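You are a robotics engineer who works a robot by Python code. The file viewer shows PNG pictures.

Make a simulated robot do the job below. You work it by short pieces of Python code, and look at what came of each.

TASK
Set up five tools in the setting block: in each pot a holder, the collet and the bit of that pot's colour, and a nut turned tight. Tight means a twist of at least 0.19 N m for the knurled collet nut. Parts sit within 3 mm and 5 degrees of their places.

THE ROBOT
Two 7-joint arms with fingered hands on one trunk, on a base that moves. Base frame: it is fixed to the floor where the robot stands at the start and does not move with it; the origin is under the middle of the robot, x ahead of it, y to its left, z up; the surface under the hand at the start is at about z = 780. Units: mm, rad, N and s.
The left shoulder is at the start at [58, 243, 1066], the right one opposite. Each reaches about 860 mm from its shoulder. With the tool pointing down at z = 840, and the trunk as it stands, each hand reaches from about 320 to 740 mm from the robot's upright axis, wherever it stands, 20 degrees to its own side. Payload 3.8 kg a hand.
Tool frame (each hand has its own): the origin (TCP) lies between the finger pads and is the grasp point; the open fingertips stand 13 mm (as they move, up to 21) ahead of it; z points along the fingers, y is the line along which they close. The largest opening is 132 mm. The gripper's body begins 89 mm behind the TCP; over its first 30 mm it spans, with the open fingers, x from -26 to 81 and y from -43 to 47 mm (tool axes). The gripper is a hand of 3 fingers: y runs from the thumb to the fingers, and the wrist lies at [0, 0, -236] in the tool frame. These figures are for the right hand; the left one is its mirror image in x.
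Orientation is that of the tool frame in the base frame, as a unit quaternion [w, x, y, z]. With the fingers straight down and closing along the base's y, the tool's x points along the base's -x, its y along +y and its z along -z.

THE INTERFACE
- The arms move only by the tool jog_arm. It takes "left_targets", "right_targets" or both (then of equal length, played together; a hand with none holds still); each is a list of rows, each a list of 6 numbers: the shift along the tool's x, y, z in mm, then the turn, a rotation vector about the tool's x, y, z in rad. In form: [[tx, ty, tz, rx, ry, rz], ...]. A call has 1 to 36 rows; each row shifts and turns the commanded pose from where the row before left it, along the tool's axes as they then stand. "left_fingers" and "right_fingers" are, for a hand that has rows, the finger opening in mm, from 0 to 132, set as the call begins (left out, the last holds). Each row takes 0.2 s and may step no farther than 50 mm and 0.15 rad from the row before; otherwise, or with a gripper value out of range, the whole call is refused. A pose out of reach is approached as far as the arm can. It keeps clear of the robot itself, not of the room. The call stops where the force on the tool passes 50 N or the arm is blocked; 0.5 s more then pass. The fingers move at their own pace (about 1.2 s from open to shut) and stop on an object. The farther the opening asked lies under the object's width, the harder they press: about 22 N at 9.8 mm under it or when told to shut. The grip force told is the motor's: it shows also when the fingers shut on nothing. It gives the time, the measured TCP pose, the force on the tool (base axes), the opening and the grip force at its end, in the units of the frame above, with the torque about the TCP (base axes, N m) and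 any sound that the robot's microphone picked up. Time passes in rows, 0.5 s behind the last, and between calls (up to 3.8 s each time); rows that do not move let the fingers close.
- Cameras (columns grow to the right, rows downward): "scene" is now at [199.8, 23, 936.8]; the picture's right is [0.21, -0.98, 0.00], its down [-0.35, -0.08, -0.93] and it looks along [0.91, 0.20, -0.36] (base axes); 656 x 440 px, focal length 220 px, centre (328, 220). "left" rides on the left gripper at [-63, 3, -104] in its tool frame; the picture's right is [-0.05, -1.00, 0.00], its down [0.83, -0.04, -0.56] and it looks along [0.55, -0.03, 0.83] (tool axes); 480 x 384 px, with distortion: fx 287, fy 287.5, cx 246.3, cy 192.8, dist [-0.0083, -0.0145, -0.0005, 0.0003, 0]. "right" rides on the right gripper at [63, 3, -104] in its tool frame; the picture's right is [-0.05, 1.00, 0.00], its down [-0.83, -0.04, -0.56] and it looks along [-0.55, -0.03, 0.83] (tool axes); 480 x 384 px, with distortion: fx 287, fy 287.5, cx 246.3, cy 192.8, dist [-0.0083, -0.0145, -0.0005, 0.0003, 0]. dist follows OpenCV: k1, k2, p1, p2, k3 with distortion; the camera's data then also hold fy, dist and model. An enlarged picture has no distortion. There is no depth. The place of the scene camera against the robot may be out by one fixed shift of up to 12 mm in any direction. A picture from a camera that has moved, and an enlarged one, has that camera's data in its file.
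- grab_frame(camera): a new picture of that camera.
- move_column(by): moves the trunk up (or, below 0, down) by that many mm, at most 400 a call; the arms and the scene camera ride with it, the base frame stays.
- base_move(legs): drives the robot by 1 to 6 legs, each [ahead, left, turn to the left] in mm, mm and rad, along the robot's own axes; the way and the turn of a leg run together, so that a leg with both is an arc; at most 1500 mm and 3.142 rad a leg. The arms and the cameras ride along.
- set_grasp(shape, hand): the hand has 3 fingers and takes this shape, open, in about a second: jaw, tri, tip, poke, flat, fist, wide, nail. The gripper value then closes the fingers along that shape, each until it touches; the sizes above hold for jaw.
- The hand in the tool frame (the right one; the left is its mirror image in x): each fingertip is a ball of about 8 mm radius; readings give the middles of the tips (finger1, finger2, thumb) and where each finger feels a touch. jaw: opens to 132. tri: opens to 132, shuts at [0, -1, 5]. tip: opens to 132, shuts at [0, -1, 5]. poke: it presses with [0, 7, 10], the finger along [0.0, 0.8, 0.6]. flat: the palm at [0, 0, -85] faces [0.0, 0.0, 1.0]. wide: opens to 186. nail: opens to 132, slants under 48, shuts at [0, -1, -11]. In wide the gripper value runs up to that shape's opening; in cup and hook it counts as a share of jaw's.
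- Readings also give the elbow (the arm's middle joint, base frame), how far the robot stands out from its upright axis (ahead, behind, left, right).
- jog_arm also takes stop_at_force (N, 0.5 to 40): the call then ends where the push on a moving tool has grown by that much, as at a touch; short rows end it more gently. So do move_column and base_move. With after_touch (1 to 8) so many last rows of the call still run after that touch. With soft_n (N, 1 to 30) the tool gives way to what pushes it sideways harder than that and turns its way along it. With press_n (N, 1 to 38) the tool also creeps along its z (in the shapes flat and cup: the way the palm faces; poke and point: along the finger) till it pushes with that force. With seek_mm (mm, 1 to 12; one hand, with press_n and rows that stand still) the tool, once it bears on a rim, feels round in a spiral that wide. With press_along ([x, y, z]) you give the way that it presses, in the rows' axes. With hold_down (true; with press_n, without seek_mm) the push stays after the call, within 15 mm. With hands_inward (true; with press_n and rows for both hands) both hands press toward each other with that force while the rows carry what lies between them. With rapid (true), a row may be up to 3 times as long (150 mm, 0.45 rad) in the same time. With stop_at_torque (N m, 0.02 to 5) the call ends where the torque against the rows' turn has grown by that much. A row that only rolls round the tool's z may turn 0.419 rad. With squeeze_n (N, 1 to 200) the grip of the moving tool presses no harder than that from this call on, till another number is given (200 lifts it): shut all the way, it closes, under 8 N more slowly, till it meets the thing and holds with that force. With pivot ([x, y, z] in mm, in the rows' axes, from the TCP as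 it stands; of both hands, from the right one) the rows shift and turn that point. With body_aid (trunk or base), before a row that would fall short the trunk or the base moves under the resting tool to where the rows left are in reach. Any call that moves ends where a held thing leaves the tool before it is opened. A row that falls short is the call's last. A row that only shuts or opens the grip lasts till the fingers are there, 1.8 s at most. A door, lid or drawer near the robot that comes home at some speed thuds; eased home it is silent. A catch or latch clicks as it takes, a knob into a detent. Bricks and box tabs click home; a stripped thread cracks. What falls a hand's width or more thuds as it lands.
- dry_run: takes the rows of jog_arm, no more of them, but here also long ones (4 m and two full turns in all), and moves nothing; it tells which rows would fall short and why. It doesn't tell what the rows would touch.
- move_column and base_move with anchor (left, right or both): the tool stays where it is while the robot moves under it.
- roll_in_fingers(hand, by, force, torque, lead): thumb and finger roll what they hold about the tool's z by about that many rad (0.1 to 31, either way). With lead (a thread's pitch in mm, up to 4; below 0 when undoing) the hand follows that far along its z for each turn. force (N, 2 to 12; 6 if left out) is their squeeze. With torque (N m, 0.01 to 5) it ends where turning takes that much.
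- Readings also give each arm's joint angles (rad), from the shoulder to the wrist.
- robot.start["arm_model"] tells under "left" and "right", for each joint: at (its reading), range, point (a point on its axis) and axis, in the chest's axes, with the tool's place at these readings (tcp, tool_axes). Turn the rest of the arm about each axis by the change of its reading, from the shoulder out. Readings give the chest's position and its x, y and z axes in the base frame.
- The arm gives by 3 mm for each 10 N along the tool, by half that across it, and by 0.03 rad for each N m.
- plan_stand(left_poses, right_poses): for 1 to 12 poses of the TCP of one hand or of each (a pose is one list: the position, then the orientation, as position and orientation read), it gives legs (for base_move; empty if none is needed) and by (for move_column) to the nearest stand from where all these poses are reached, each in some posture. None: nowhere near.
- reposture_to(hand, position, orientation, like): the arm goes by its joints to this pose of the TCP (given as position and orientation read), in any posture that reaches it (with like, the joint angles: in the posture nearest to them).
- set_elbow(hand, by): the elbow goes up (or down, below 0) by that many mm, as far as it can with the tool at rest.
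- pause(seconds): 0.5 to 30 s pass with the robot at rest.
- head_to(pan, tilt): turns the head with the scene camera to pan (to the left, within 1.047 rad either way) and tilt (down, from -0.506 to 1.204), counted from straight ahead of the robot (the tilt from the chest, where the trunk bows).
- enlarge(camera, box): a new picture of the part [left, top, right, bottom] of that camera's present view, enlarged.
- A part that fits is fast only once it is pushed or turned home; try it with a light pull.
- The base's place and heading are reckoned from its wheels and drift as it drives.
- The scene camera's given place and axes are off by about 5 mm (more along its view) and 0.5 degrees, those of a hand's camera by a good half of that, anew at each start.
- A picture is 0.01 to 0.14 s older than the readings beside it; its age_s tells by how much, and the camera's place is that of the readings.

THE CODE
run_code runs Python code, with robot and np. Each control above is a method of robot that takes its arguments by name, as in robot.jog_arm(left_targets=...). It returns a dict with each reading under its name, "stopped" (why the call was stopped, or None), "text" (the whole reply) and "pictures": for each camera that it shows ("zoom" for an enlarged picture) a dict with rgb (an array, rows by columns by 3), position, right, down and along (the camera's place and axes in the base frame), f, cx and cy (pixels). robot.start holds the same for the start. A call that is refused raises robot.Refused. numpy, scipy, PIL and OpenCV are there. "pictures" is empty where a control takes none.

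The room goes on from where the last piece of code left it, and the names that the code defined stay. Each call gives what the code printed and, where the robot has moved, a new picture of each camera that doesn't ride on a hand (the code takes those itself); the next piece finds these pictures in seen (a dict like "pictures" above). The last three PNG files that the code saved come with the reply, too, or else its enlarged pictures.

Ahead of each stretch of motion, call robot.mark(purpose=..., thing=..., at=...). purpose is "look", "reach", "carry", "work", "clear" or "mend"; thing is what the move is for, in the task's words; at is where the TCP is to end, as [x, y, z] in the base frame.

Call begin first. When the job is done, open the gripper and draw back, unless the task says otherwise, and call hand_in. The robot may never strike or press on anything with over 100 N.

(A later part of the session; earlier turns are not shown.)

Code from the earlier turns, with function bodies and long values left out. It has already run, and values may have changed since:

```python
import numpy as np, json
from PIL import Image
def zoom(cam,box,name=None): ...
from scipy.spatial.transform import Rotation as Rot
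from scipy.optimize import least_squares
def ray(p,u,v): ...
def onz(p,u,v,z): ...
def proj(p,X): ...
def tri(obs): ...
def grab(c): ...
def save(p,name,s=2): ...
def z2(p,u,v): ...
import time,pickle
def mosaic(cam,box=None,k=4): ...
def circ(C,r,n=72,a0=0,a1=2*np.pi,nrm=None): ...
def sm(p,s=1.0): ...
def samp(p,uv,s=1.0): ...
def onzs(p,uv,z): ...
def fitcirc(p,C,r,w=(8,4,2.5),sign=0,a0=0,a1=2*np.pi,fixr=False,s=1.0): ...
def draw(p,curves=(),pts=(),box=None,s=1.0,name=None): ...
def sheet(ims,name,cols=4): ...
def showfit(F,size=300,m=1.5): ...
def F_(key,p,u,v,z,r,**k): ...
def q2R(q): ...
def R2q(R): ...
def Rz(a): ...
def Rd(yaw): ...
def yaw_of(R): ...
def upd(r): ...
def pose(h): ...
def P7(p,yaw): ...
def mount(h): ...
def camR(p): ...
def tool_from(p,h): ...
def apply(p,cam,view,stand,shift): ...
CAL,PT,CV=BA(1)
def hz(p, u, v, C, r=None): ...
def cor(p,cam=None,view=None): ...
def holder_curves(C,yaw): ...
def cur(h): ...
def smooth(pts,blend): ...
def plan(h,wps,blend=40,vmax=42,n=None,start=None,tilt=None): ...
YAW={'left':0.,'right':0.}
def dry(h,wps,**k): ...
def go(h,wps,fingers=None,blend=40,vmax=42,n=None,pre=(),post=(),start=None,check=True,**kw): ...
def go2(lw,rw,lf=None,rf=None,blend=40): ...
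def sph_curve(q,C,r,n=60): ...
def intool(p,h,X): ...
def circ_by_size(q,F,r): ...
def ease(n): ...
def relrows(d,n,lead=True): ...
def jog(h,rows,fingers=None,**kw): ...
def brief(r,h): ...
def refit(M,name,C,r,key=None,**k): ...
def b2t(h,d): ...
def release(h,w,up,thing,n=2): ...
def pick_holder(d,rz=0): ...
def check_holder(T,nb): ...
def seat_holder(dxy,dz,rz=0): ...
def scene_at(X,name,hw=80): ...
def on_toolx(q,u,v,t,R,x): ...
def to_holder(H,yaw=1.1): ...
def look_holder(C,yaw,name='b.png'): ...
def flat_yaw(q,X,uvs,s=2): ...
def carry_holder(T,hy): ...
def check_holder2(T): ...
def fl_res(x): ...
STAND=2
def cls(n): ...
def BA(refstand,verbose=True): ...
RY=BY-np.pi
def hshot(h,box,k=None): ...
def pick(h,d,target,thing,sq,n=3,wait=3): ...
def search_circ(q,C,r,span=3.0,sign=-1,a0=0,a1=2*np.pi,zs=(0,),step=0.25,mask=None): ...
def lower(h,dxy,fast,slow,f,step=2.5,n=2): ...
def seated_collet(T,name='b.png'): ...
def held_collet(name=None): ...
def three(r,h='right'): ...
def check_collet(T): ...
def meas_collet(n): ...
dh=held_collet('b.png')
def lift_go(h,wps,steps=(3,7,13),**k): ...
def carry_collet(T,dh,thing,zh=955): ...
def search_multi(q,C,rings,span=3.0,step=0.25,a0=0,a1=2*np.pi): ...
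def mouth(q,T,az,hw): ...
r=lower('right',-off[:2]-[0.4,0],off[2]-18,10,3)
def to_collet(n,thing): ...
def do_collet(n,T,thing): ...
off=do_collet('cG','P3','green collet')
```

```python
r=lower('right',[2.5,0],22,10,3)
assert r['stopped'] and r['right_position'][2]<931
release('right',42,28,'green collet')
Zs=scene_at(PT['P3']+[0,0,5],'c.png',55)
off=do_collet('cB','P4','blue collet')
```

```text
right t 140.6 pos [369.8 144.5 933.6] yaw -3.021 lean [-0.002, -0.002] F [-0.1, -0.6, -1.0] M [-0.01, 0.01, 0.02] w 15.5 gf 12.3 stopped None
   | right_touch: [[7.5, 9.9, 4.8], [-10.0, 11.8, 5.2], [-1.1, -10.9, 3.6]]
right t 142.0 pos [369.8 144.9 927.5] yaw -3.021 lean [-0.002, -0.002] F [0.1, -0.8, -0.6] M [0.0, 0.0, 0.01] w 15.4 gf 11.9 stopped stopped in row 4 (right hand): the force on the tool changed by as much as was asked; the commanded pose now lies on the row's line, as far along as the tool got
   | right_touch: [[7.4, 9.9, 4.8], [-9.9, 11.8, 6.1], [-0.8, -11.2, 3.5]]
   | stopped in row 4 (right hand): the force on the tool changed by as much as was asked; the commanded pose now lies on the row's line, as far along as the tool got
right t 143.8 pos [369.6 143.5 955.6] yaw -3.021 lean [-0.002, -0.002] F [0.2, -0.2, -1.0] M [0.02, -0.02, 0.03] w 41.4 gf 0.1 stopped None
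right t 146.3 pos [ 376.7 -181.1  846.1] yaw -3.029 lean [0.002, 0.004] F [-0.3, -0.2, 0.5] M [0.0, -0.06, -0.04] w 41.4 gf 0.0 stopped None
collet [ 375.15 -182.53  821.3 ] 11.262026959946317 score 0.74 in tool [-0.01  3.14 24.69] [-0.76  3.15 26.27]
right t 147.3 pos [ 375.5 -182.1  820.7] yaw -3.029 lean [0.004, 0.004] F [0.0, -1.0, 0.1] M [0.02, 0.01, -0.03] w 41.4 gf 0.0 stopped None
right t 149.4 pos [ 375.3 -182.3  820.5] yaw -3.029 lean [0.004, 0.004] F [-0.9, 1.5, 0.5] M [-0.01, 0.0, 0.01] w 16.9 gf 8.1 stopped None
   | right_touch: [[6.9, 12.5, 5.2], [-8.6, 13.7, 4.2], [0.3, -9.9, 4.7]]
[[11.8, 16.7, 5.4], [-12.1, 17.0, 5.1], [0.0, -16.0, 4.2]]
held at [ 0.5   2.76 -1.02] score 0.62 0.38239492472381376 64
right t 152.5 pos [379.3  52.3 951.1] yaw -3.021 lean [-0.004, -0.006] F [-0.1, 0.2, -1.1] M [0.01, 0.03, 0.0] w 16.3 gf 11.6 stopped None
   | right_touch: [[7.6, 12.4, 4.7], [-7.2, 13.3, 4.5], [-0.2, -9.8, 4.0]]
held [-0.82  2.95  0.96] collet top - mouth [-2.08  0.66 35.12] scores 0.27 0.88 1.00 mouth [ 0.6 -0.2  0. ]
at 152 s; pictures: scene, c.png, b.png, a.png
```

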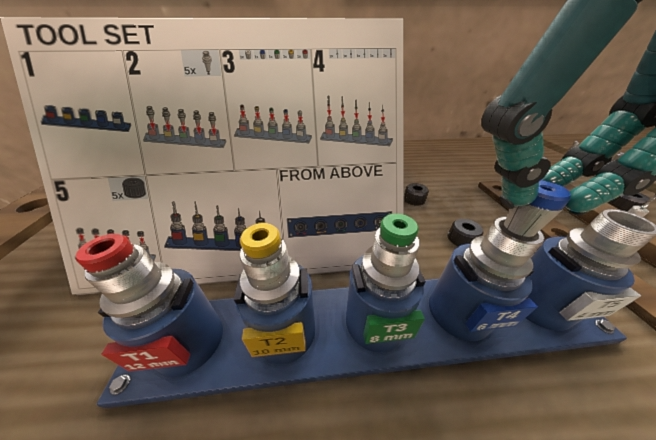

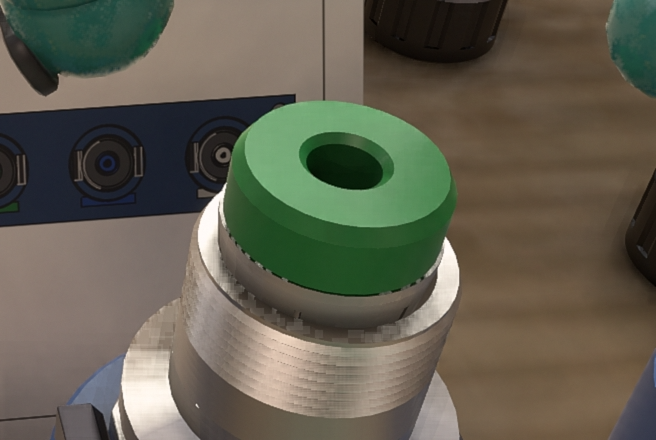

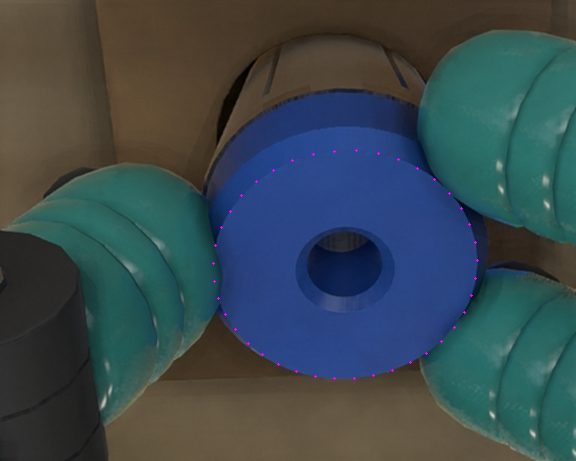

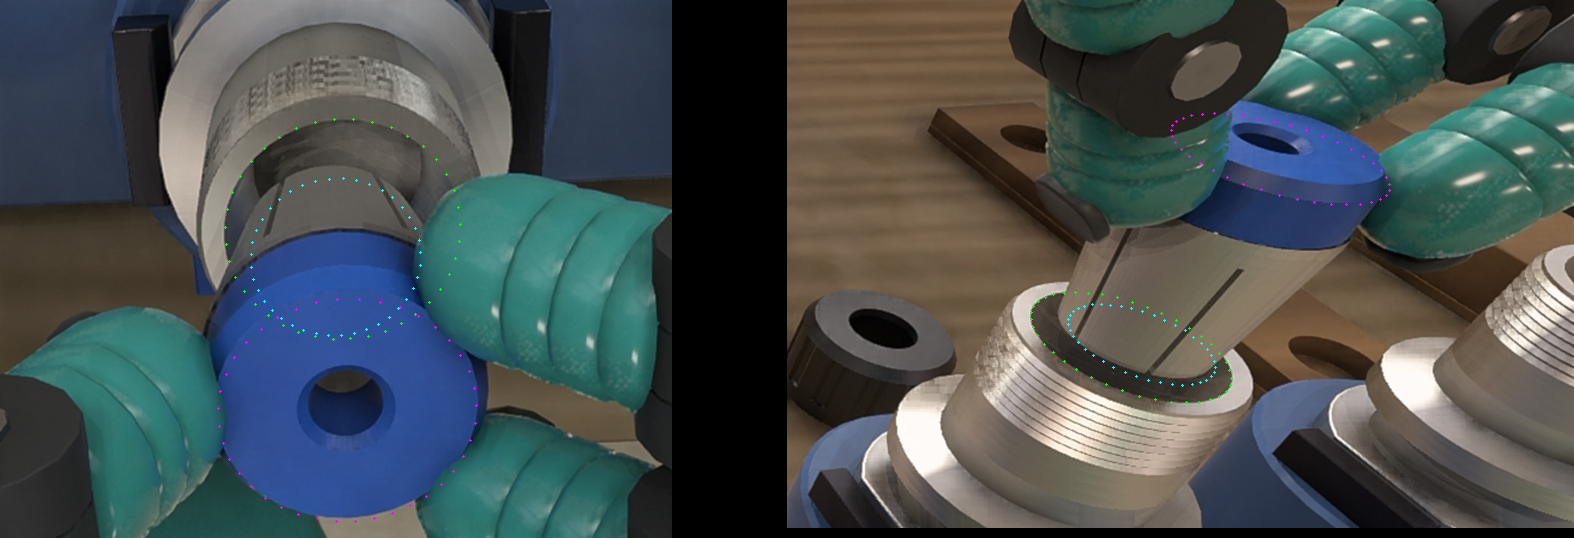

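```python
r=lower('right',[0.7,-0.6],18,10,3)
assert r['stopped'] and r['right_position'][2]<932
release('right',42,28,'blue collet')
Zs=scene_at(PT['P4']+[0,0,5],'c.png',55)
off=do_collet('cW','P5','white collet')
```

```text
right t 153.3 pos [379.6  50.2 935.2] yaw -3.021 lean [-0.004, -0.004] F [-0.5, 0.3, -1.1] M [0.0, 0.01, 0.01] w 16.3 gf 12.4 stopped None
   | right_touch: [[7.6, 13.3, 4.8], [-7.5, 12.9, 4.6], [0.3, -10.8, 4.8]]
right t 154.6 pos [377.8  51.2 930.5] yaw -3.021 lean [-0.004, -0.006] F [0.3, -0.3, 0.4] M [0.02, -0.02, 0.04] w 16.8 gf 12.0 stopped stopped in row 4 (right hand): the force on the tool changed by as much as was asked; the commanded pose now lies on the row's line, as far along as the tool got
   | right_touch: [[6.7, 13.3, 5.0], [-7.3, 12.4, 5.3], [0.6, -10.0, 3.7]]
   | stopped in row 4 (right hand): the force on the tool changed by as much as was asked; the commanded pose now lies on the row's line, as far along as the tool got
right t 156.4 pos [379.7  51.9 958. ] yaw -3.021 lean [-0.004, -0.004] F [-0.5, -0.2, -0.5] M [-0.01, 0.02, 0.04] w 40.5 gf 0.0 stopped None
right t 159.0 pos [ 577.5 -158.3  847.8] yaw -3.027 lean [-0.0, 0.002] F [0.2, -0.1, -0.7] M [0.0, 0.0, -0.02] w 40.4 gf 0.0 stopped None
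collet [ 578.63 -157.63  821.3 ] 11.32625741655664 score 0.97 in tool [ 0.77  1.88 25.97] [ 0.38  1.89 26.82]
right t 160.1 pos [ 577.5 -158.2  817.6] yaw -3.029 lean [-0.0, 0.002] F [0.2, -0.4, 0.0] M [0.0, -0.01, -0.02] w 40.4 gf 0.2 stopped None
right t 162.6 pos [ 577.6 -158.2  817.7] yaw -3.029 lean [-0.0, 0.002] F [-0.1, -0.2, 0.7] M [0.0, 0.01, 0.0] w 17.3 gf 10.5 stopped None
   | right_touch: [[7.4, 13.2, 5.4], [-8.3, 11.8, 6.4], [0.2, -9.9, 3.4]]
[[11.8, 16.5, 5.2], [-11.7, 17.1, 5.6], [0.4, -17.4, 3.5]]
held at [ 0.72  2.19 -1.95] score 0.96 0.2398757244661293 81
right t 165.7 pos [388.4 -44.1 955.6] yaw -3.019 lean [0.0, -0.002] F [0.1, 0.8, -2.4] M [0.02, 0.02, 0.0] w 17.5 gf 12.2 stopped None
   | right_touch: [[6.8, 12.9, 5.0], [-8.5, 12.3, 5.1], [0.0, -9.4, 4.0]]
held [ 0.65  2.38 -1.75] collet top - mouth [-0.3  -0.15 39.44] scores 0.69 0.84 1.00 mouth [-0.6  0.6  0. ]
at 166 s; pictures: scene, c.png, b.png, a.png
```

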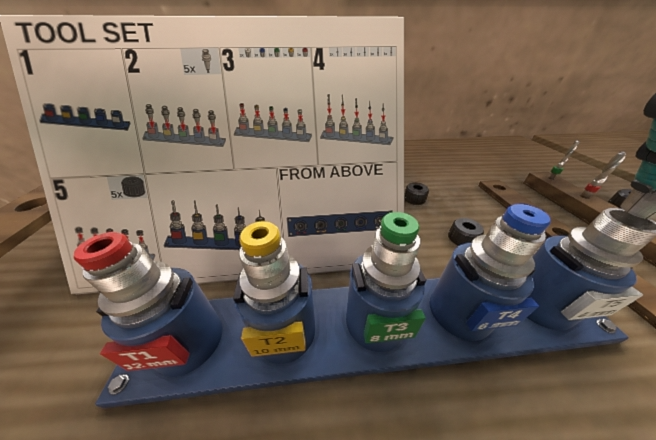

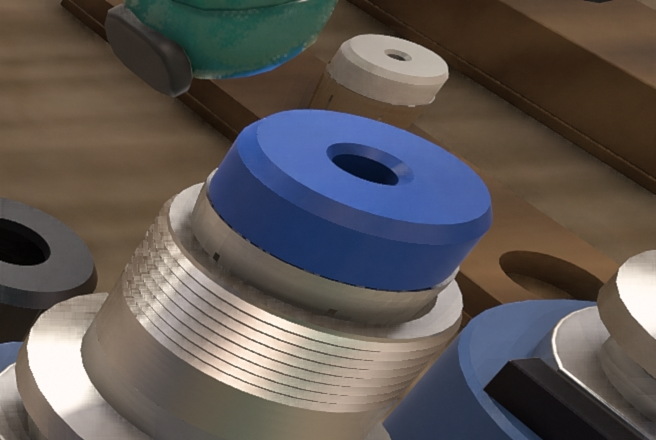

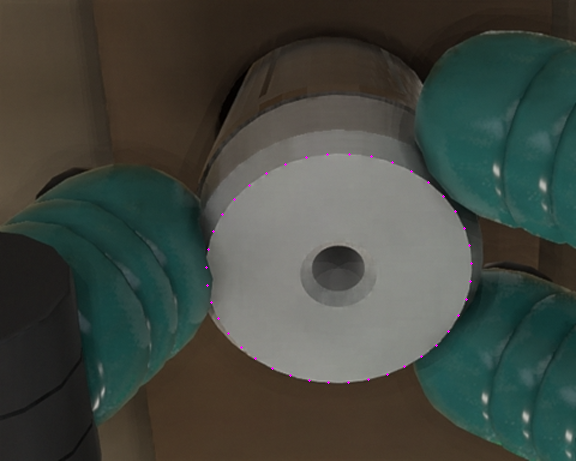

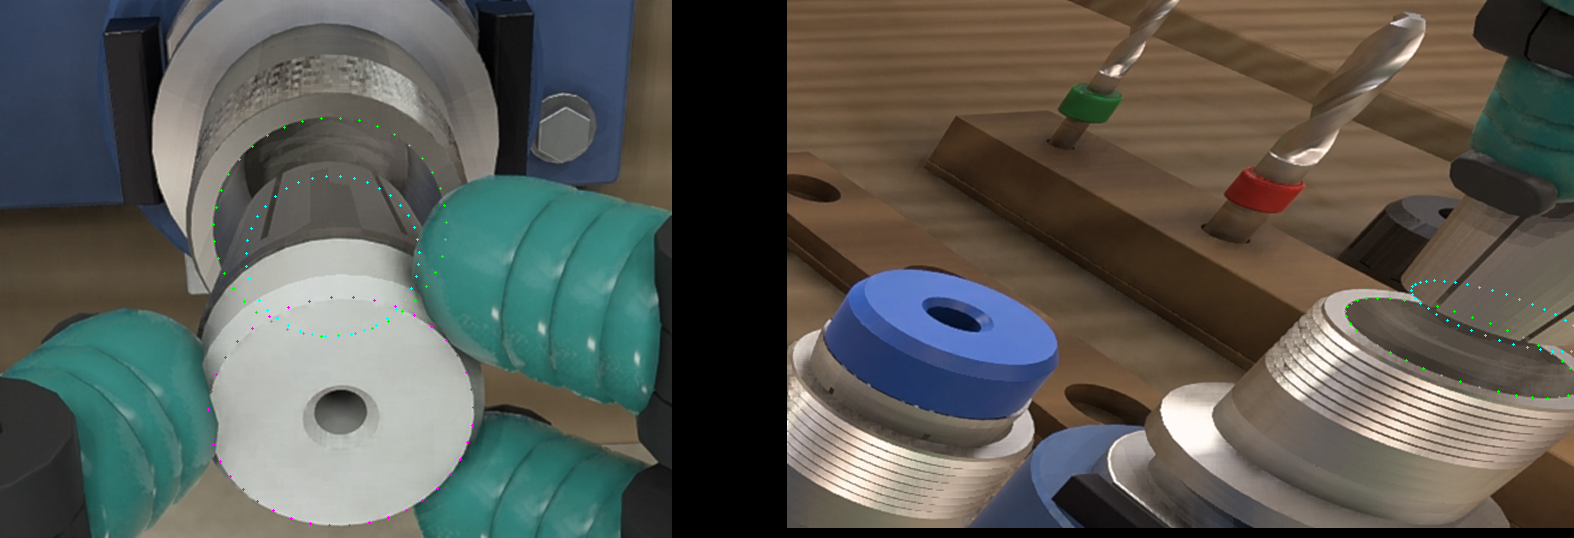

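```python
r=lower('right',[-0.2,0.1],22,10,3)
assert r['stopped'] and r['right_position'][2]<932
release('right',36,28,'white collet')
seated_collet('P5','b.png')
for T in('P1','P2','P3','P4'):
    Zs=scene_at(PT[T]+[0,0,5],None,55);qs=cor(Zs)
    C,s=search_circ(qs,PT[T]+[0,0,13.5],11.4,span=3,step=.3);F=fitcirc(qs,C,11.4,w=(2.5,2),sign=-1)
    print(T,'height on axis',hz(qs,*F['uv'],PT[T]),'by size',circ_by_size(qs,F,11.3)-PT[T],round(F['err'],2))
for n in 'YBWRG': PT['b'+n]=np.r_[PT['tip'+n][:2],832.5]
def to_bit(n,thing):
    G=PT[n]-Rd(RY)@np.array([0,1.5,0])+[0.3,0,0];p0,_=pose('right')
    robot.mark(purpose='reach',thing=thing,at=[G[0],G[1],832])
    z0=max(p0[2],945)
    wps=([[400,-95,z0,RY]] if p0[1]>0 else [])+[[G[0],G[1],min(z0,975),RY],[G[0],G[1],852,RY]]
    go('right',wps,blend=[60,28] if p0[1]>0 else 28,vmax=46,fingers=32)
to_bit('bR','red bit')
Z=hshot('right',[170,90,330,330]);save(Z,'a.png',2)
Zs=scene_at(PT['bR']+[0,0,25],'c.png',55)
```

```text
right t 166.4 pos [388.3 -44.8 933.7] yaw -3.021 lean [0.0, -0.002] F [-0.2, -0.3, -0.5] M [0.0, 0.02, 0.03] w 17.5 gf 12.3 stopped None
   | right_touch: [[7.8, 13.6, 4.8], [-8.6, 11.6, 6.3], [0.2, -10.8, 4.0]]
right t 167.7 pos [389.5 -44.  929. ] yaw -3.019 lean [0.0, -0.002] F [0.6, -0.4, 0.3] M [0.02, 0.02, -0.02] w 17.7 gf 12.0 stopped stopped in row 4 (right hand): the force on the tool changed by as much as was asked; the commanded pose now lies on the row's line, as far along as the tool got
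   | right_touch: [[7.5, 12.5, 4.6], [-8.0, 12.0, 5.6], [0.7, -10.2, 3.9]]
   | stopped in row 4 (right hand): the force on the tool changed by as much as was asked; the commanded pose now lies on the row's line, as far along as the tool got
right t 169.6 pos [390.  -43.  956.7] yaw -3.019 lean [0.0, -0.002] F [0.1, 0.0, 0.3] M [-0.01, 0.01, 0.0] w 35.4 gf 0.0 stopped None
seated top [-1.4  -0.61 12.38] score 0.72
P1 height on axis (np.float64(931.6), -0.1) by size [-0.48 -0.84 14.99] 0.17
P2 height on axis (np.float64(931.6), -0.8) by size [-0.45 -1.04 15.11] 0.18
P3 height on axis (np.float64(931.9), 0.2) by size [-0.42  0.41 15.12] 0.22
P4 height on axis (np.float64(931.4), 0.2) by size [-1.    1.39 15.07] 0.22
right t 172.2 pos [ 588.3 -265.2  852.2] yaw -3.029 lean [0.008, 0.002] F [0.5, 0.3, -0.4] M [0.03, -0.01, 0.02] w 30.3 gf 0.0 stopped None
at 172 s; pictures: scene, b.png, a.png, c.png
```

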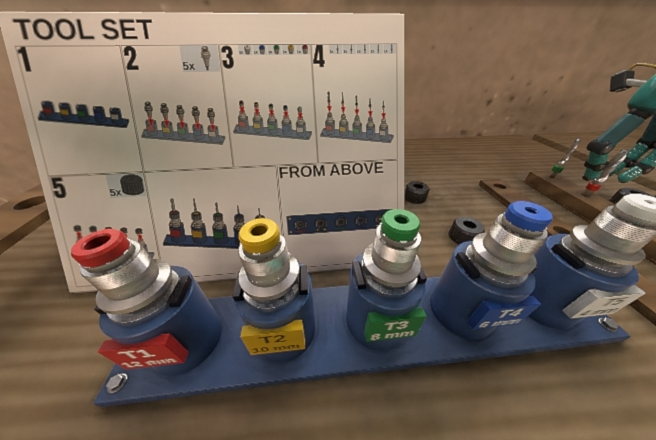

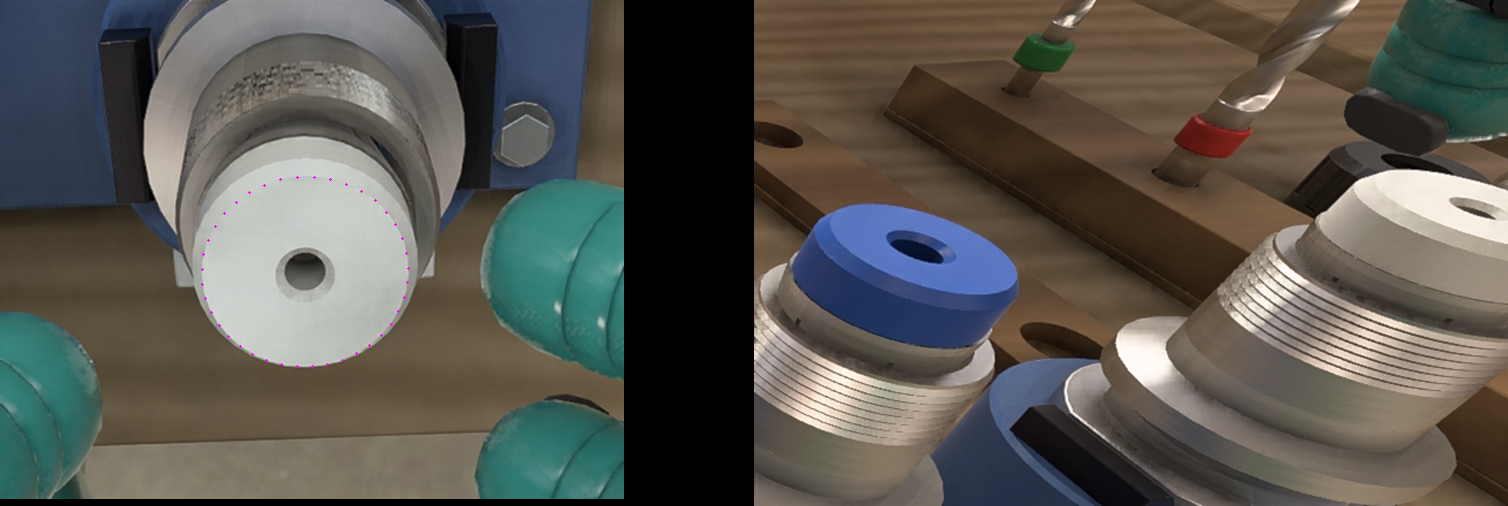

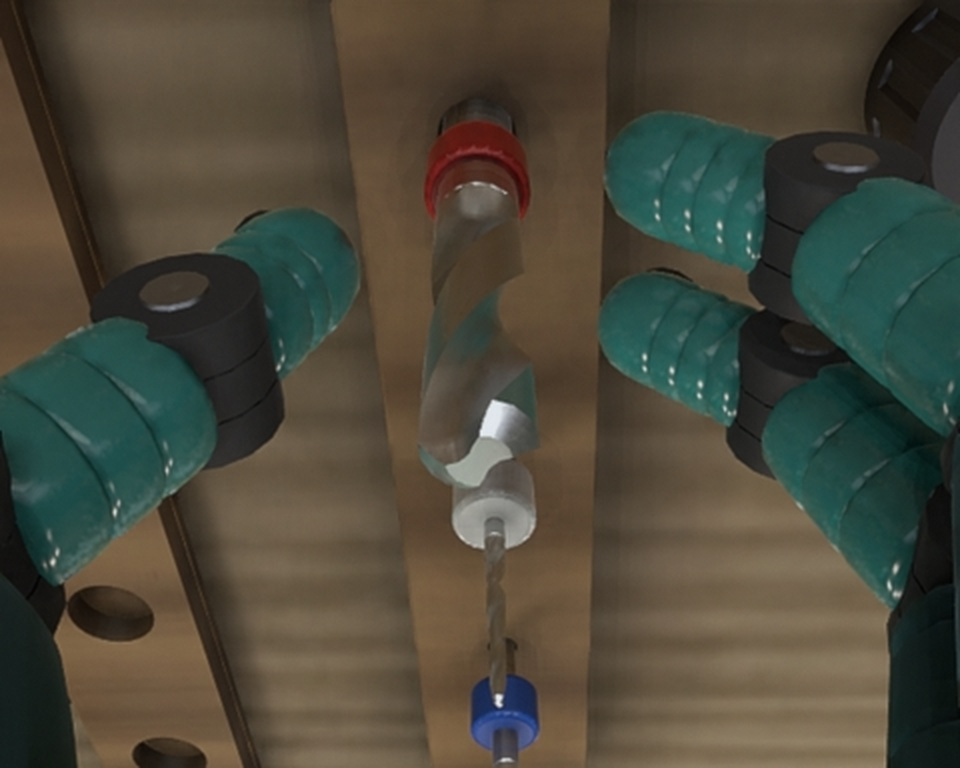

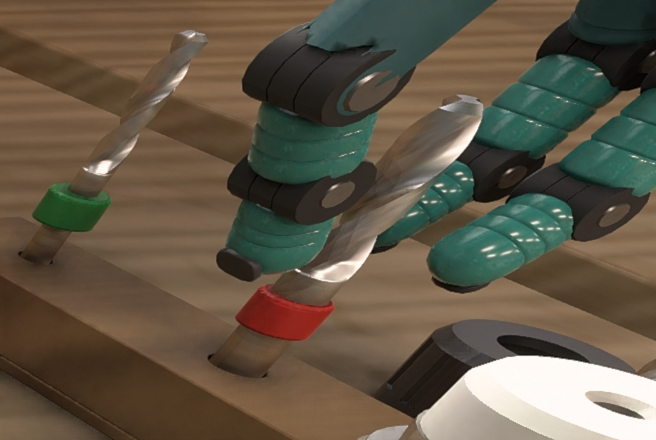

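```python
RC=7.75
def collar_curves(C,ax=(0,0,1)):
    ax=np.array(ax,float);ax/=np.linalg.norm(ax);C=np.array(C)
    return [circ(C,RC-.7,36,nrm=ax),circ(C-ax*.7,RC,36,nrm=ax),circ(C-ax*8.8,RC,36,nrm=ax)]
def meas_bit(n,name='a.png'):
    u=proj(cor(dict(grab('right'),stand=STAND),'right'),PT[n]-[0,0,4])[0]
    Z=hshot('right',[int(u[0]-40),int(u[1]-32),int(u[0]+40),int(u[1]+32)]);q=cor(Z);y=YAW['right']+np.pi
    C,s=search_circ(q,PT[n]-[0,0,8.8],RC,span=4,sign=0,a0=y-1.45,a1=y+1.45,step=.2)
    F=fitcirc(q,C,RC,w=(3,2),sign=0,a0=y-1.45,a1=y+1.45,fixr=True);X=F['C']+[0,0,8.8];d=intool(Z,'right',X)
    print('collar top',X,'score %.2f'%s,'err %.2f'%F['err'],'in tool',d)
    sheet([draw(q,collar_curves(X),s=1.4),draw(q,s=1.4)],name);return d
d=meas_bit('bR')
qs=cor(Zs);draw(qs,collar_curves(PT['bR']),box=[180,230,420,400],s=3,name='b.png');
```

```text
collar top [ 591.05 -262.13  832.5 ] score 0.90 err 0.44 in tool [ 2.59 -0.27 20.2 ]
at 172 s; pictures: a.png, b.png
```

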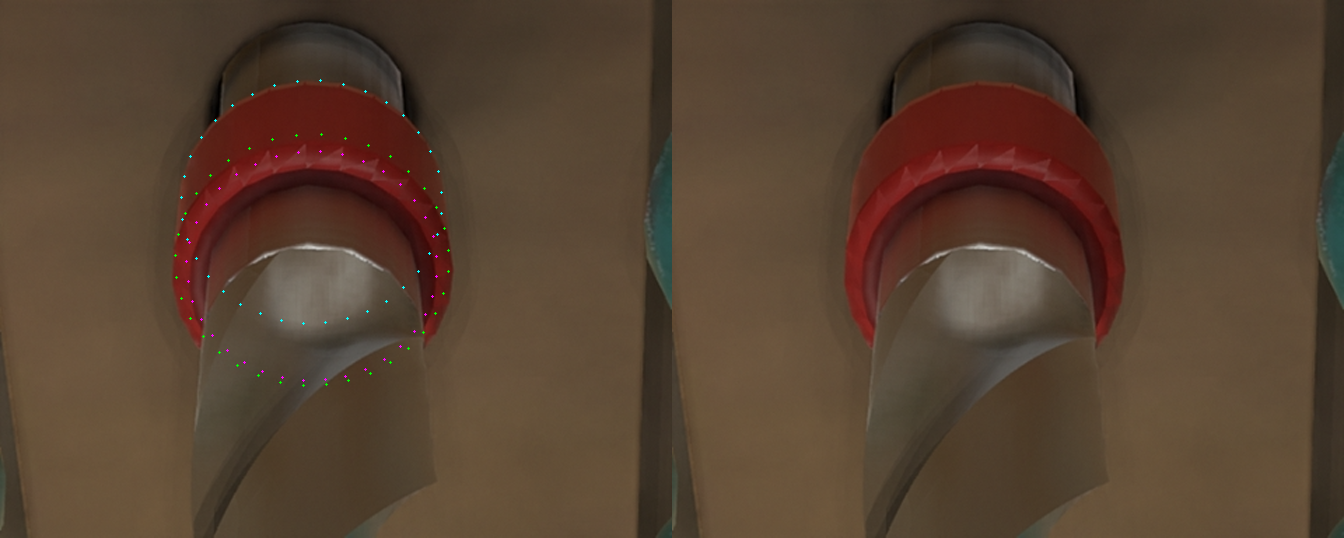

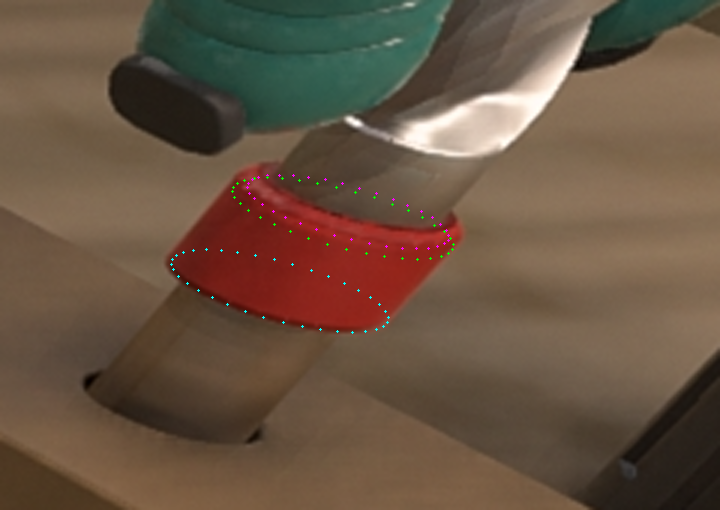

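```python
for n in 'YBWRG': PT['b'+n][2]=833.5
def collar_curves(C,ax=(0,0,1)):
    ax=np.array(ax,float);ax/=np.linalg.norm(ax);C=np.array(C)
    return [circ(C,RC-.7,36,nrm=ax),circ(C-ax*.7,RC,36,nrm=ax),circ(C-ax*9.6,RC,36,nrm=ax)]
d=d-[0,0,1.0]
r=pick('right',d,[0.3,3.3,-0.2],'red bit',10,wait=6)
Z=hshot('right',[185,110,315,300]);save(Z,'a.png',2)
Zs=scene_at(PT['bR']+[0,0,25],'c.png',55)
```

```text
right t 173.1 pos [ 590.4 -260.2  833.8] yaw -3.029 lean [0.008, 0.002] F [0.4, -0.4, 0.5] M [-0.01, -0.02, -0.01] w 30.3 gf 0.0 stopped None
right t 175.5 pos [ 590.6 -259.9  833.8] yaw -3.029 lean [0.008, 0.002] F [0.4, 0.0, 0.3] M [-0.01, 0.01, 0.0] w 4.5 gf 6.9 stopped None
   | right_touch: [[6.1, 6.9, 6.5], [-7.1, 7.5, 6.3], [0.7, -4.7, 4.0]]
[[13.2, 9.9, 6.5], [-11.9, 10.9, 5.0], [-0.3, -11.3, 3.9]]
at 176 s; pictures: scene, a.png, c.png
```

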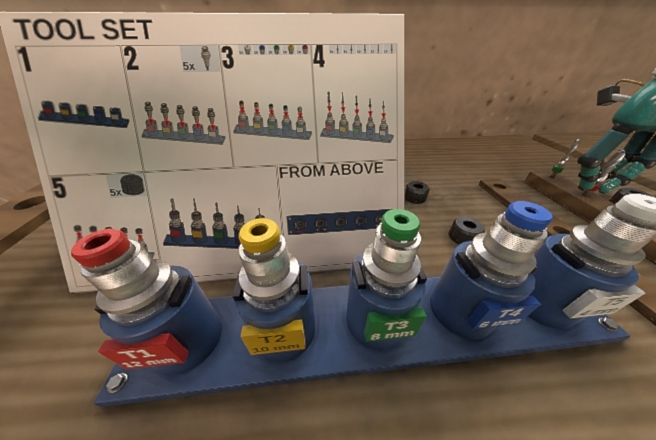

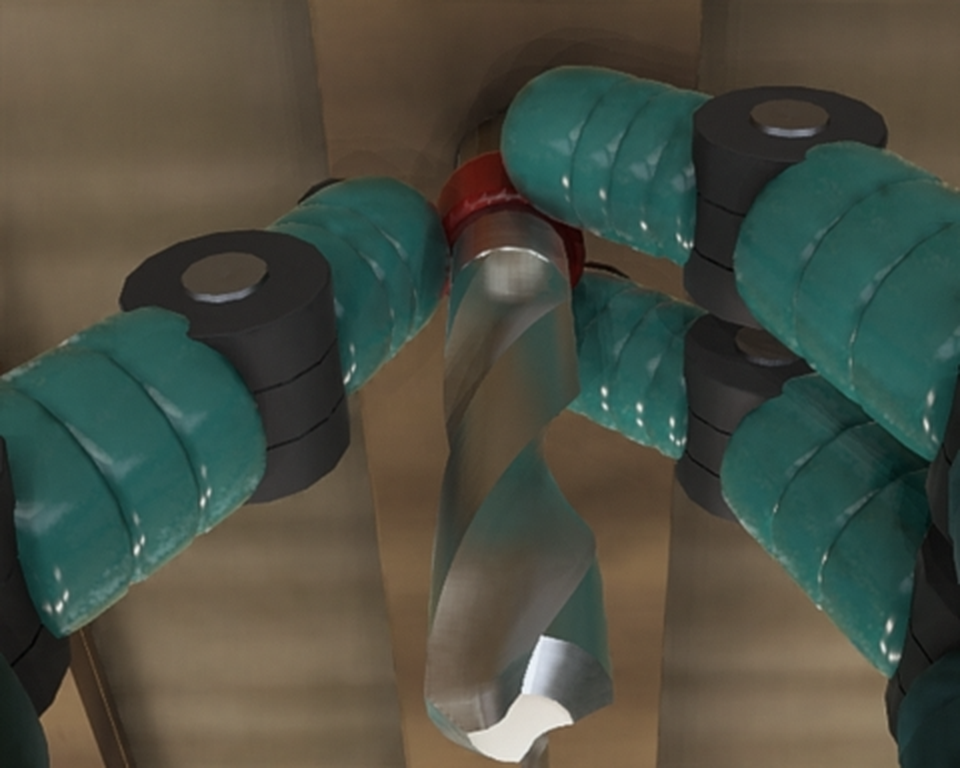

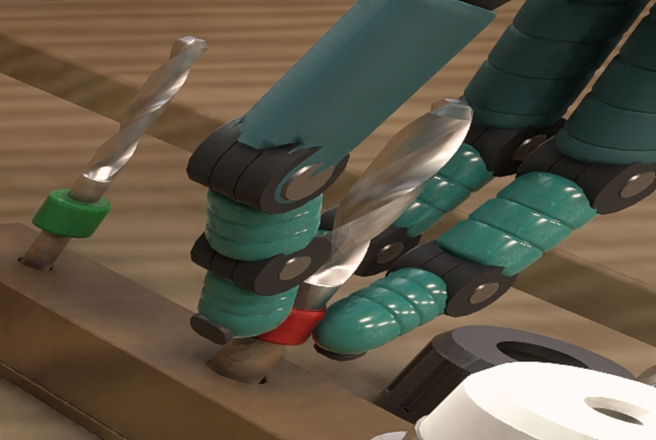

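```python
for i in range(1,6):PT['C%d'%i]=PT['P%d'%i]+[0,0,13.8]
def carry_bit(T,thing,zh,dh=(0,3.1),zc=1002):
    G=PT[T]-Rd(RY)@np.array([dh[0],dh[1],0])
    robot.mark(purpose='carry',thing=thing,at=[G[0],G[1],943])
    f=lambda p0:[[p0[0],p0[1],965,RY]]+([[400,-100,zc,RY]] if T!='C5' else [])+[[G[0],G[1],zc,RY],[G[0],G[1],zh,RY]]
    return lift_go('right',f,steps=(2,5,9,14),blend=[35,45,12] if T!='C5' else [35,12],vmax=40)
r=carry_bit('C1','red bit',988)
Zs=scene_at(PT['C1']+[0,0,45],'a.png',110)
Zr=hshot('right',[185,90,315,300]);save(Zr,'b.png',1.5)
Zl=hshot('left',[180,220,310,384]);save(Zl,'c.png',2)
```

```text
right t 181.2 pos [346.9 335.7 987. ] yaw -3.031 lean [-0.004, -0.0] F [0.0, 0.1, -0.5] M [-0.01, 0.0, -0.01] w 6.3 gf 10.7 stopped None
   | right_touch: [[8.4, 6.3, 4.5], [-7.3, 6.6, 5.1], [0.8, -4.8, 4.4]]
at 181 s; pictures: scene, a.png, b.png, c.png
```

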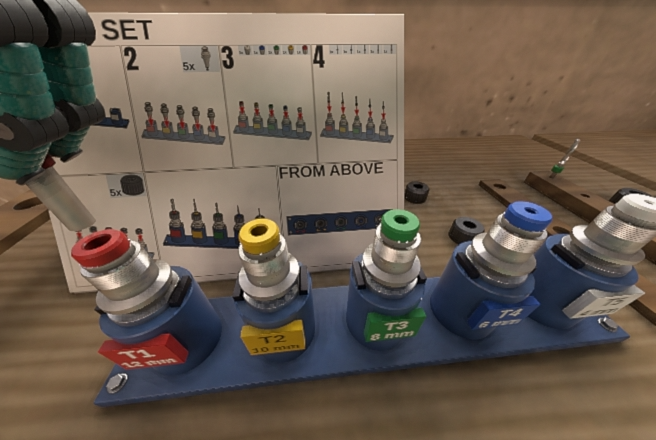

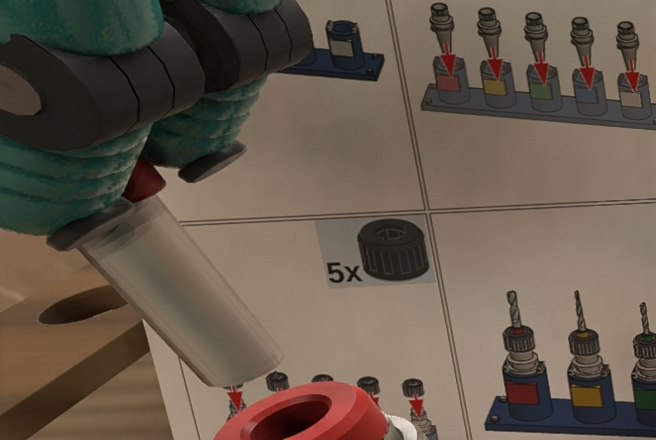

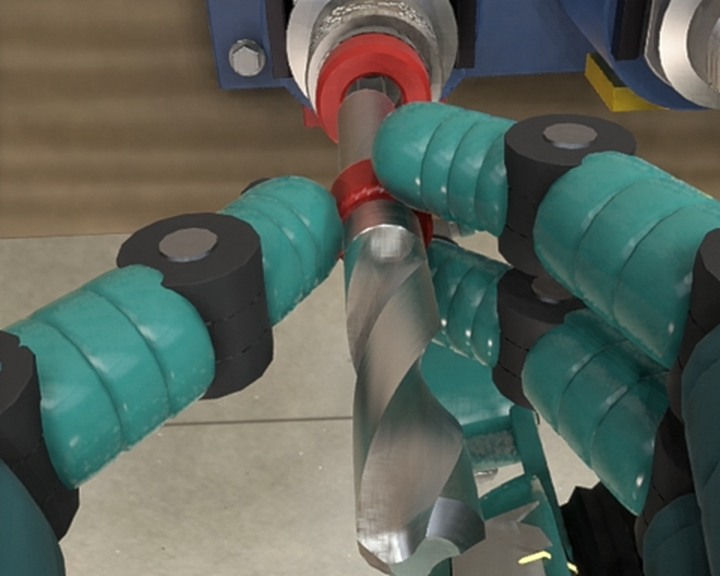

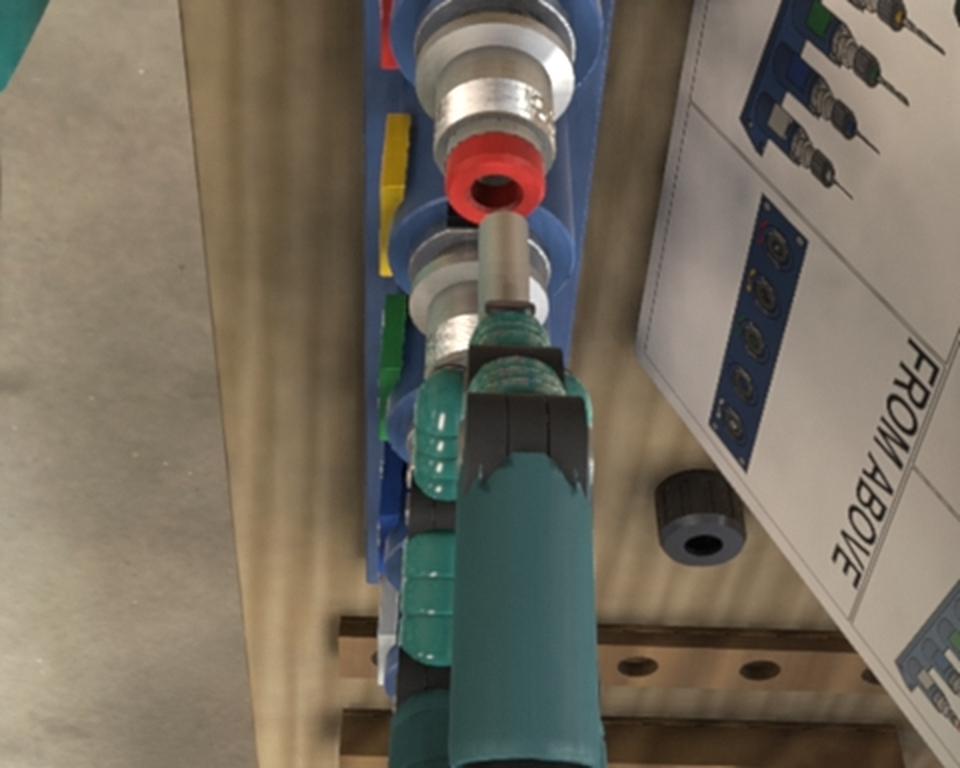

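```python
RCT=11.35
def view_at(cam,X,hw):
    P=dict(grab(cam),stand=STAND);u=proj(cor(P,cam),X)[0];W,H=(656,440) if cam=='scene' else (480,384);hh=hw*H/W
    u=np.clip(u,[hw,hh],[W-hw,H-hh]);Z=zoom(cam,[int(u[0]-hw),int(u[1]-hh),int(u[0]-hw)+int(2*hw),int(u[1]-hh)+int(2*hh)]);Z.update(cam=cam,stand=STAND);return Z
def reg_collet(Z,T,rb):
    q=cor(Z);C=PT[T]
    C1,s=search_multi(q,C,[(RCT,0,0),(rb+1.25,0,0)],span=4,step=.25)
    F=fitcirc(q,C1,RCT,w=(2.5,1.5),sign=0,fixr=True)
    q['position']=q['position']-F['C']+C;q['reg']=(F['C']-C,s,F['err']);return q
def shank_pts(q,x,r,L):
    B=np.array(x[:3]);a=np.array([x[3],x[4],1.]);a/=np.linalg.norm(a);o=q['position']
    v=o-B;v=v-a*(v@a);D=np.linalg.norm(v);v/=D;n=np.cross(a,v);c=r/D;s=np.sqrt(1-c*c)
    t=np.linspace(1.5,L,22);P=[];N=[]
    for sg in(1,-1):
        e=v*c+sg*n*s;P.append(B+np.outer(t,a)+r*e);N.append(np.tile(e,(len(t),1)))
    ang=np.linspace(-1.15,1.15,15);e=np.outer(np.cos(ang),v)+np.outer(np.sin(ang),n)
    P.append(B+a*.45+r*e);N.append(e-0.0*a)
    P=np.vstack(P);N=np.vstack(N);uv=proj(q,P)
    T=np.vstack([np.tile(a,(2*len(t),1)),np.outer(-np.sin(ang),v)+np.outer(np.cos(ang),n)])
    T2=proj(q,P+T*.05)-uv;T2/=np.linalg.norm(T2,axis=1)[:,None]
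    return uv,np.stack([T2[:,1],-T2[:,0]],1)
def edge_score(q,uv,N,e=1.3):
    D=samp(q,uv+N*e)-samp(q,uv-N*e);H,W=q['rgb'].shape[:2]
    ok=(uv[:,0]>2)&(uv[:,0]<W-2)&(uv[:,1]>2)&(uv[:,1]<H-2)
    return np.tanh(np.linalg.norm(D,axis=1)/14)*ok
from scipy.optimize import differential_evolution
def fit_shank(qs,x0,r,L,span=(3,3,4,.09,.09),seed=0):
    f=lambda x:-sum(edge_score(q,*shank_pts(q,x,r,L)).mean() for q in qs)
    so=differential_evolution(f,[(a-b,a+b) for a,b in zip(x0,span)],popsize=22,maxiter=70,tol=1e-3,seed=seed,polish=False,init='sobol');x=so.x
    for w in(2.5,1.5):
        E=[]
        for q in qs:
            uv,N=shank_pts(q,x,r,L);t=np.arange(-w,w+.01,.1);g=np.linalg.norm(np.gradient(samp(q,uv[:,None]+t[None,:,None]*N[:,None]),axis=1),axis=2)*10
            k=g.argmax(1);E.append((uv+t[k][:,None]*N,N,(k>0)&(k<len(t)-1)&(g.max(1)>1.5)))
        res=lambda x:np.concatenate([((shank_pts(q,x,r,L)[0]-e)*N).sum(1)[ok] for q,(e,N,ok) in zip(qs,E)])
        s2=least_squares(res,x,loss='cauchy',f_scale=.6,x_scale=[1,1,1,.03,.03]);x=s2.x
    return x,-so.fun/len(qs),[int(e[2].sum()) for e in E],float(np.median(abs(s2.fun)))
def check_bit(T,r,Ls,cams=('scene','right','left'),L=None,**k):
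    t,R=cur('right');B0=t+R@np.array([0,3.1,10+Ls]);mid=(B0+[0,0,Ls*.8]+PT[T]-[0,0,8])/2
    qs=[reg_collet(view_at(c,mid,{'scene':75 if T in('C1','C5') else 60,'right':60,'left':48}[c]),T,r) for c in cams]
    L=L or Ls-7
    x,s,n,e=fit_shank(qs,[*B0,0,0],r,L,**k)
    print('reg',[(q['reg'][0][:2].round(1).tolist(),round(q['reg'][1],2)) for q in qs])
    print('end - hole',x[:3]-PT[T],'lean',x[3:].round(3).tolist(),'score %.2f'%s,n,'err %.2f'%e,'end in tool',R.T@(x[:3]-t))
    sheet([draw(q,[shank_pts(q,x,r,L)[0],circ(PT[T],RCT,40),circ(PT[T],r+1.25,24)],s=1.35) for q in qs],'a.png',3)
    return x[:3]-PT[T],x[3:],qs
t0=time.time();off,lean,QS=check_bit('C1',6,33);print(time.time()-t0)
```

```text
reg [([0.6, 1.1], np.float32(0.99)), ([0.0, 0.6], np.float32(0.61)), ([-1.6, 0.5], np.float32(0.85))]
end - hole [ 1.95  1.79 11.75] lean [0.003, -0.038] score 0.75 [48, 38, 49] err 0.39 end in tool [ 1.    1.73 44.58]
31.708257913589478
at 181 s; pictures: none, as the robot has not moved
```

View /workdir/runs/start0/a.png

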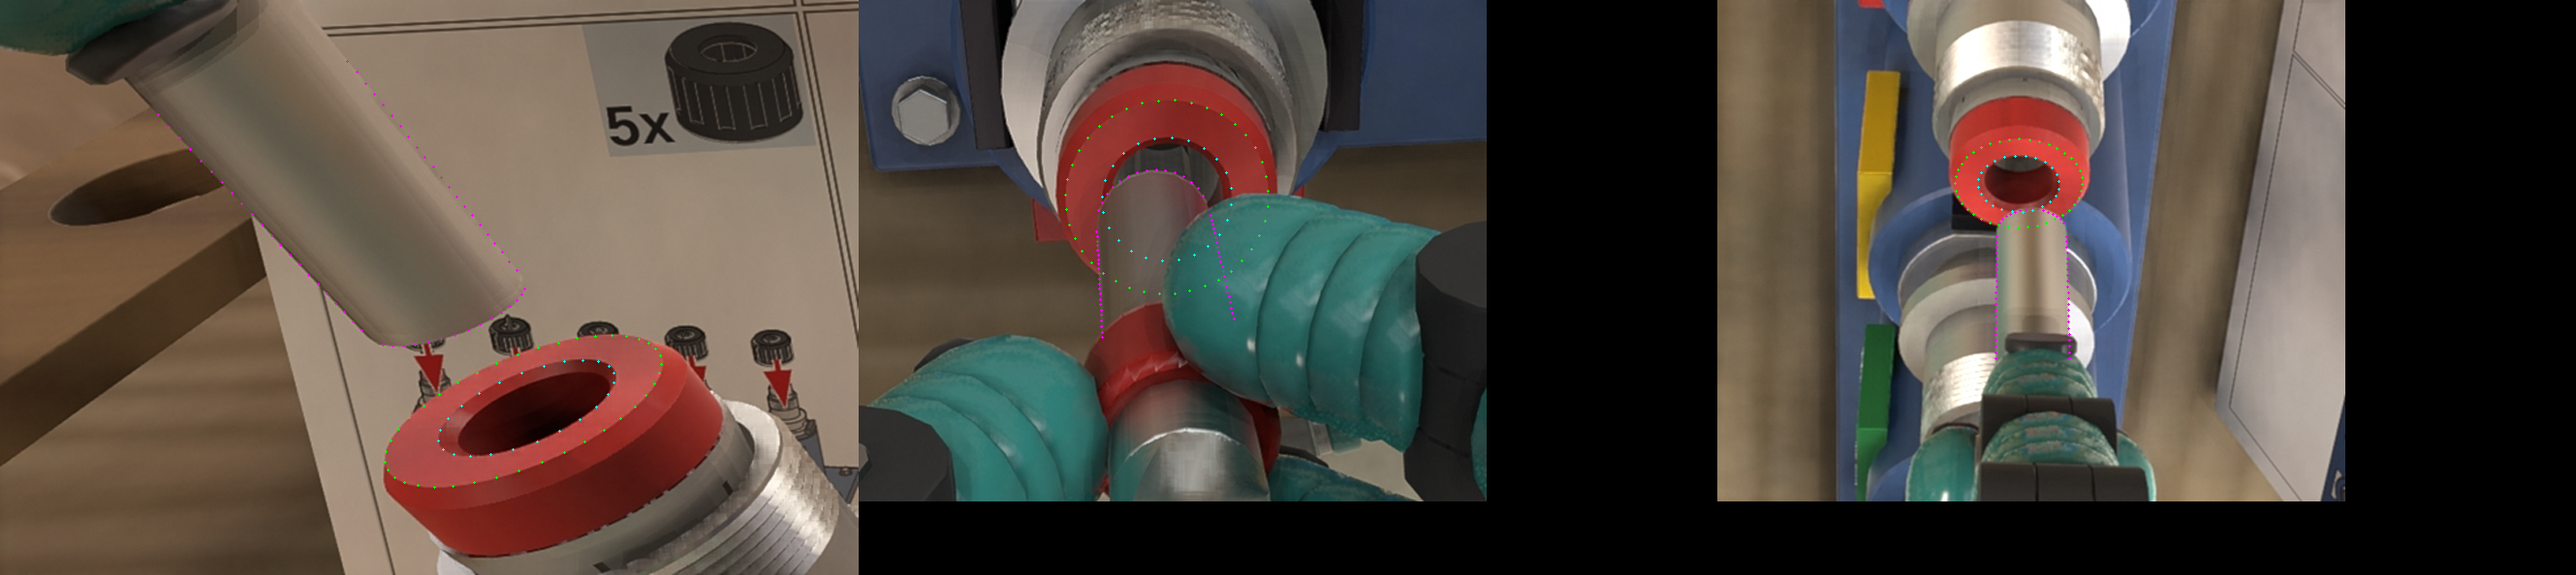

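```python
def align_rows(h,T,off,lean,zab,n=2,gain=1.0):
    t,R=cur(h);E=PT[T]+off;e=R.T@(E-t)
    rv=gain*np.cross([lean[0],lean[1],1],[0,0,1.]);Rn=Rot.from_rotvec(rv).as_matrix()@R
    tn=PT[T]+[0,0,zab]-Rn@e
    rows=[];p,Q=t,R
    for u in np.cumsum(ease(n)):
        Qn=Rot.from_rotvec(rv*u).as_matrix()@R;pn=t+(tn-t)*u
        rows.append(np.r_[Q.T@(pn-p),Rot.from_matrix(Q.T@Qn).as_rotvec()].tolist());p,Q=pn,Qn
    return rows
def check_bit(T,r,ez,cams=('scene','right','left'),L=None,ey=2.5,ex=0,**k):
    t,R=cur('right');B0=t+R@np.array([ex,ey,ez]);mid=(B0+[0,0,24]+PT[T]-[0,0,8])/2
    qs=[reg_collet(view_at(c,mid,{'scene':70 if T in('C1','C5') else 56,'right':56,'left':42}[c]),T,r) for c in cams]
    L=L or ez-17
    x,s,n,e=fit_shank(qs,[*B0,0,0],r,L,**k)
    print('reg',[(q['reg'][0][:2].round(1).tolist(),round(float(q['reg'][1]),2)) for q in qs])
    print('end - hole',x[:3]-PT[T],'lean',x[3:].round(3).tolist(),'score %.2f'%s,n,'err %.2f'%e,'end in tool',R.T@(x[:3]-t))
    ims=[draw(q,[shank_pts(q,x,r,L)[0],circ(PT[T],RCT,40),circ(PT[T],r+1.25,24)],s=1.25) for q in qs]
    H=max(i.shape[0] for i in ims);Image.fromarray(np.hstack([np.pad(i,((0,H-i.shape[0]),(0,0),(0,0))) for i in ims])).save('fit.png')
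    return x[:3]-PT[T],x[3:],R.T@(x[:3]-t)
jog('right',align_rows('right','C1',off,lean,2.5))
off,lean,et=check_bit('C1',6,44.6,ex=1,ey=1.7,span=(2.5,2.5,2.5,.05,.05))
```

```text
right t 182.1 pos [345.1 335.3 980. ] yaw -3.029 lean [-0.002, -0.036] F [-0.3, 0.4, -0.9] M [0.05, 0.02, 0.0] w 6.3 gf 10.2 stopped None
   | right_touch: [[6.7, 7.6, 4.6], [-7.0, 7.8, 5.1], [-0.5, -4.5, 4.3]]
reg [([0.6, 1.0], 0.81), ([-0.3, 1.1], 0.62), ([-1.5, 0.5], 0.73)]
end - hole [-0.99  0.89  3.05] lean [-0.001, -0.008] score 0.76 [53, 34, 53] err 0.30 end in tool [ 0.56  1.36 45.62]
at 182 s; pictures: scene
```

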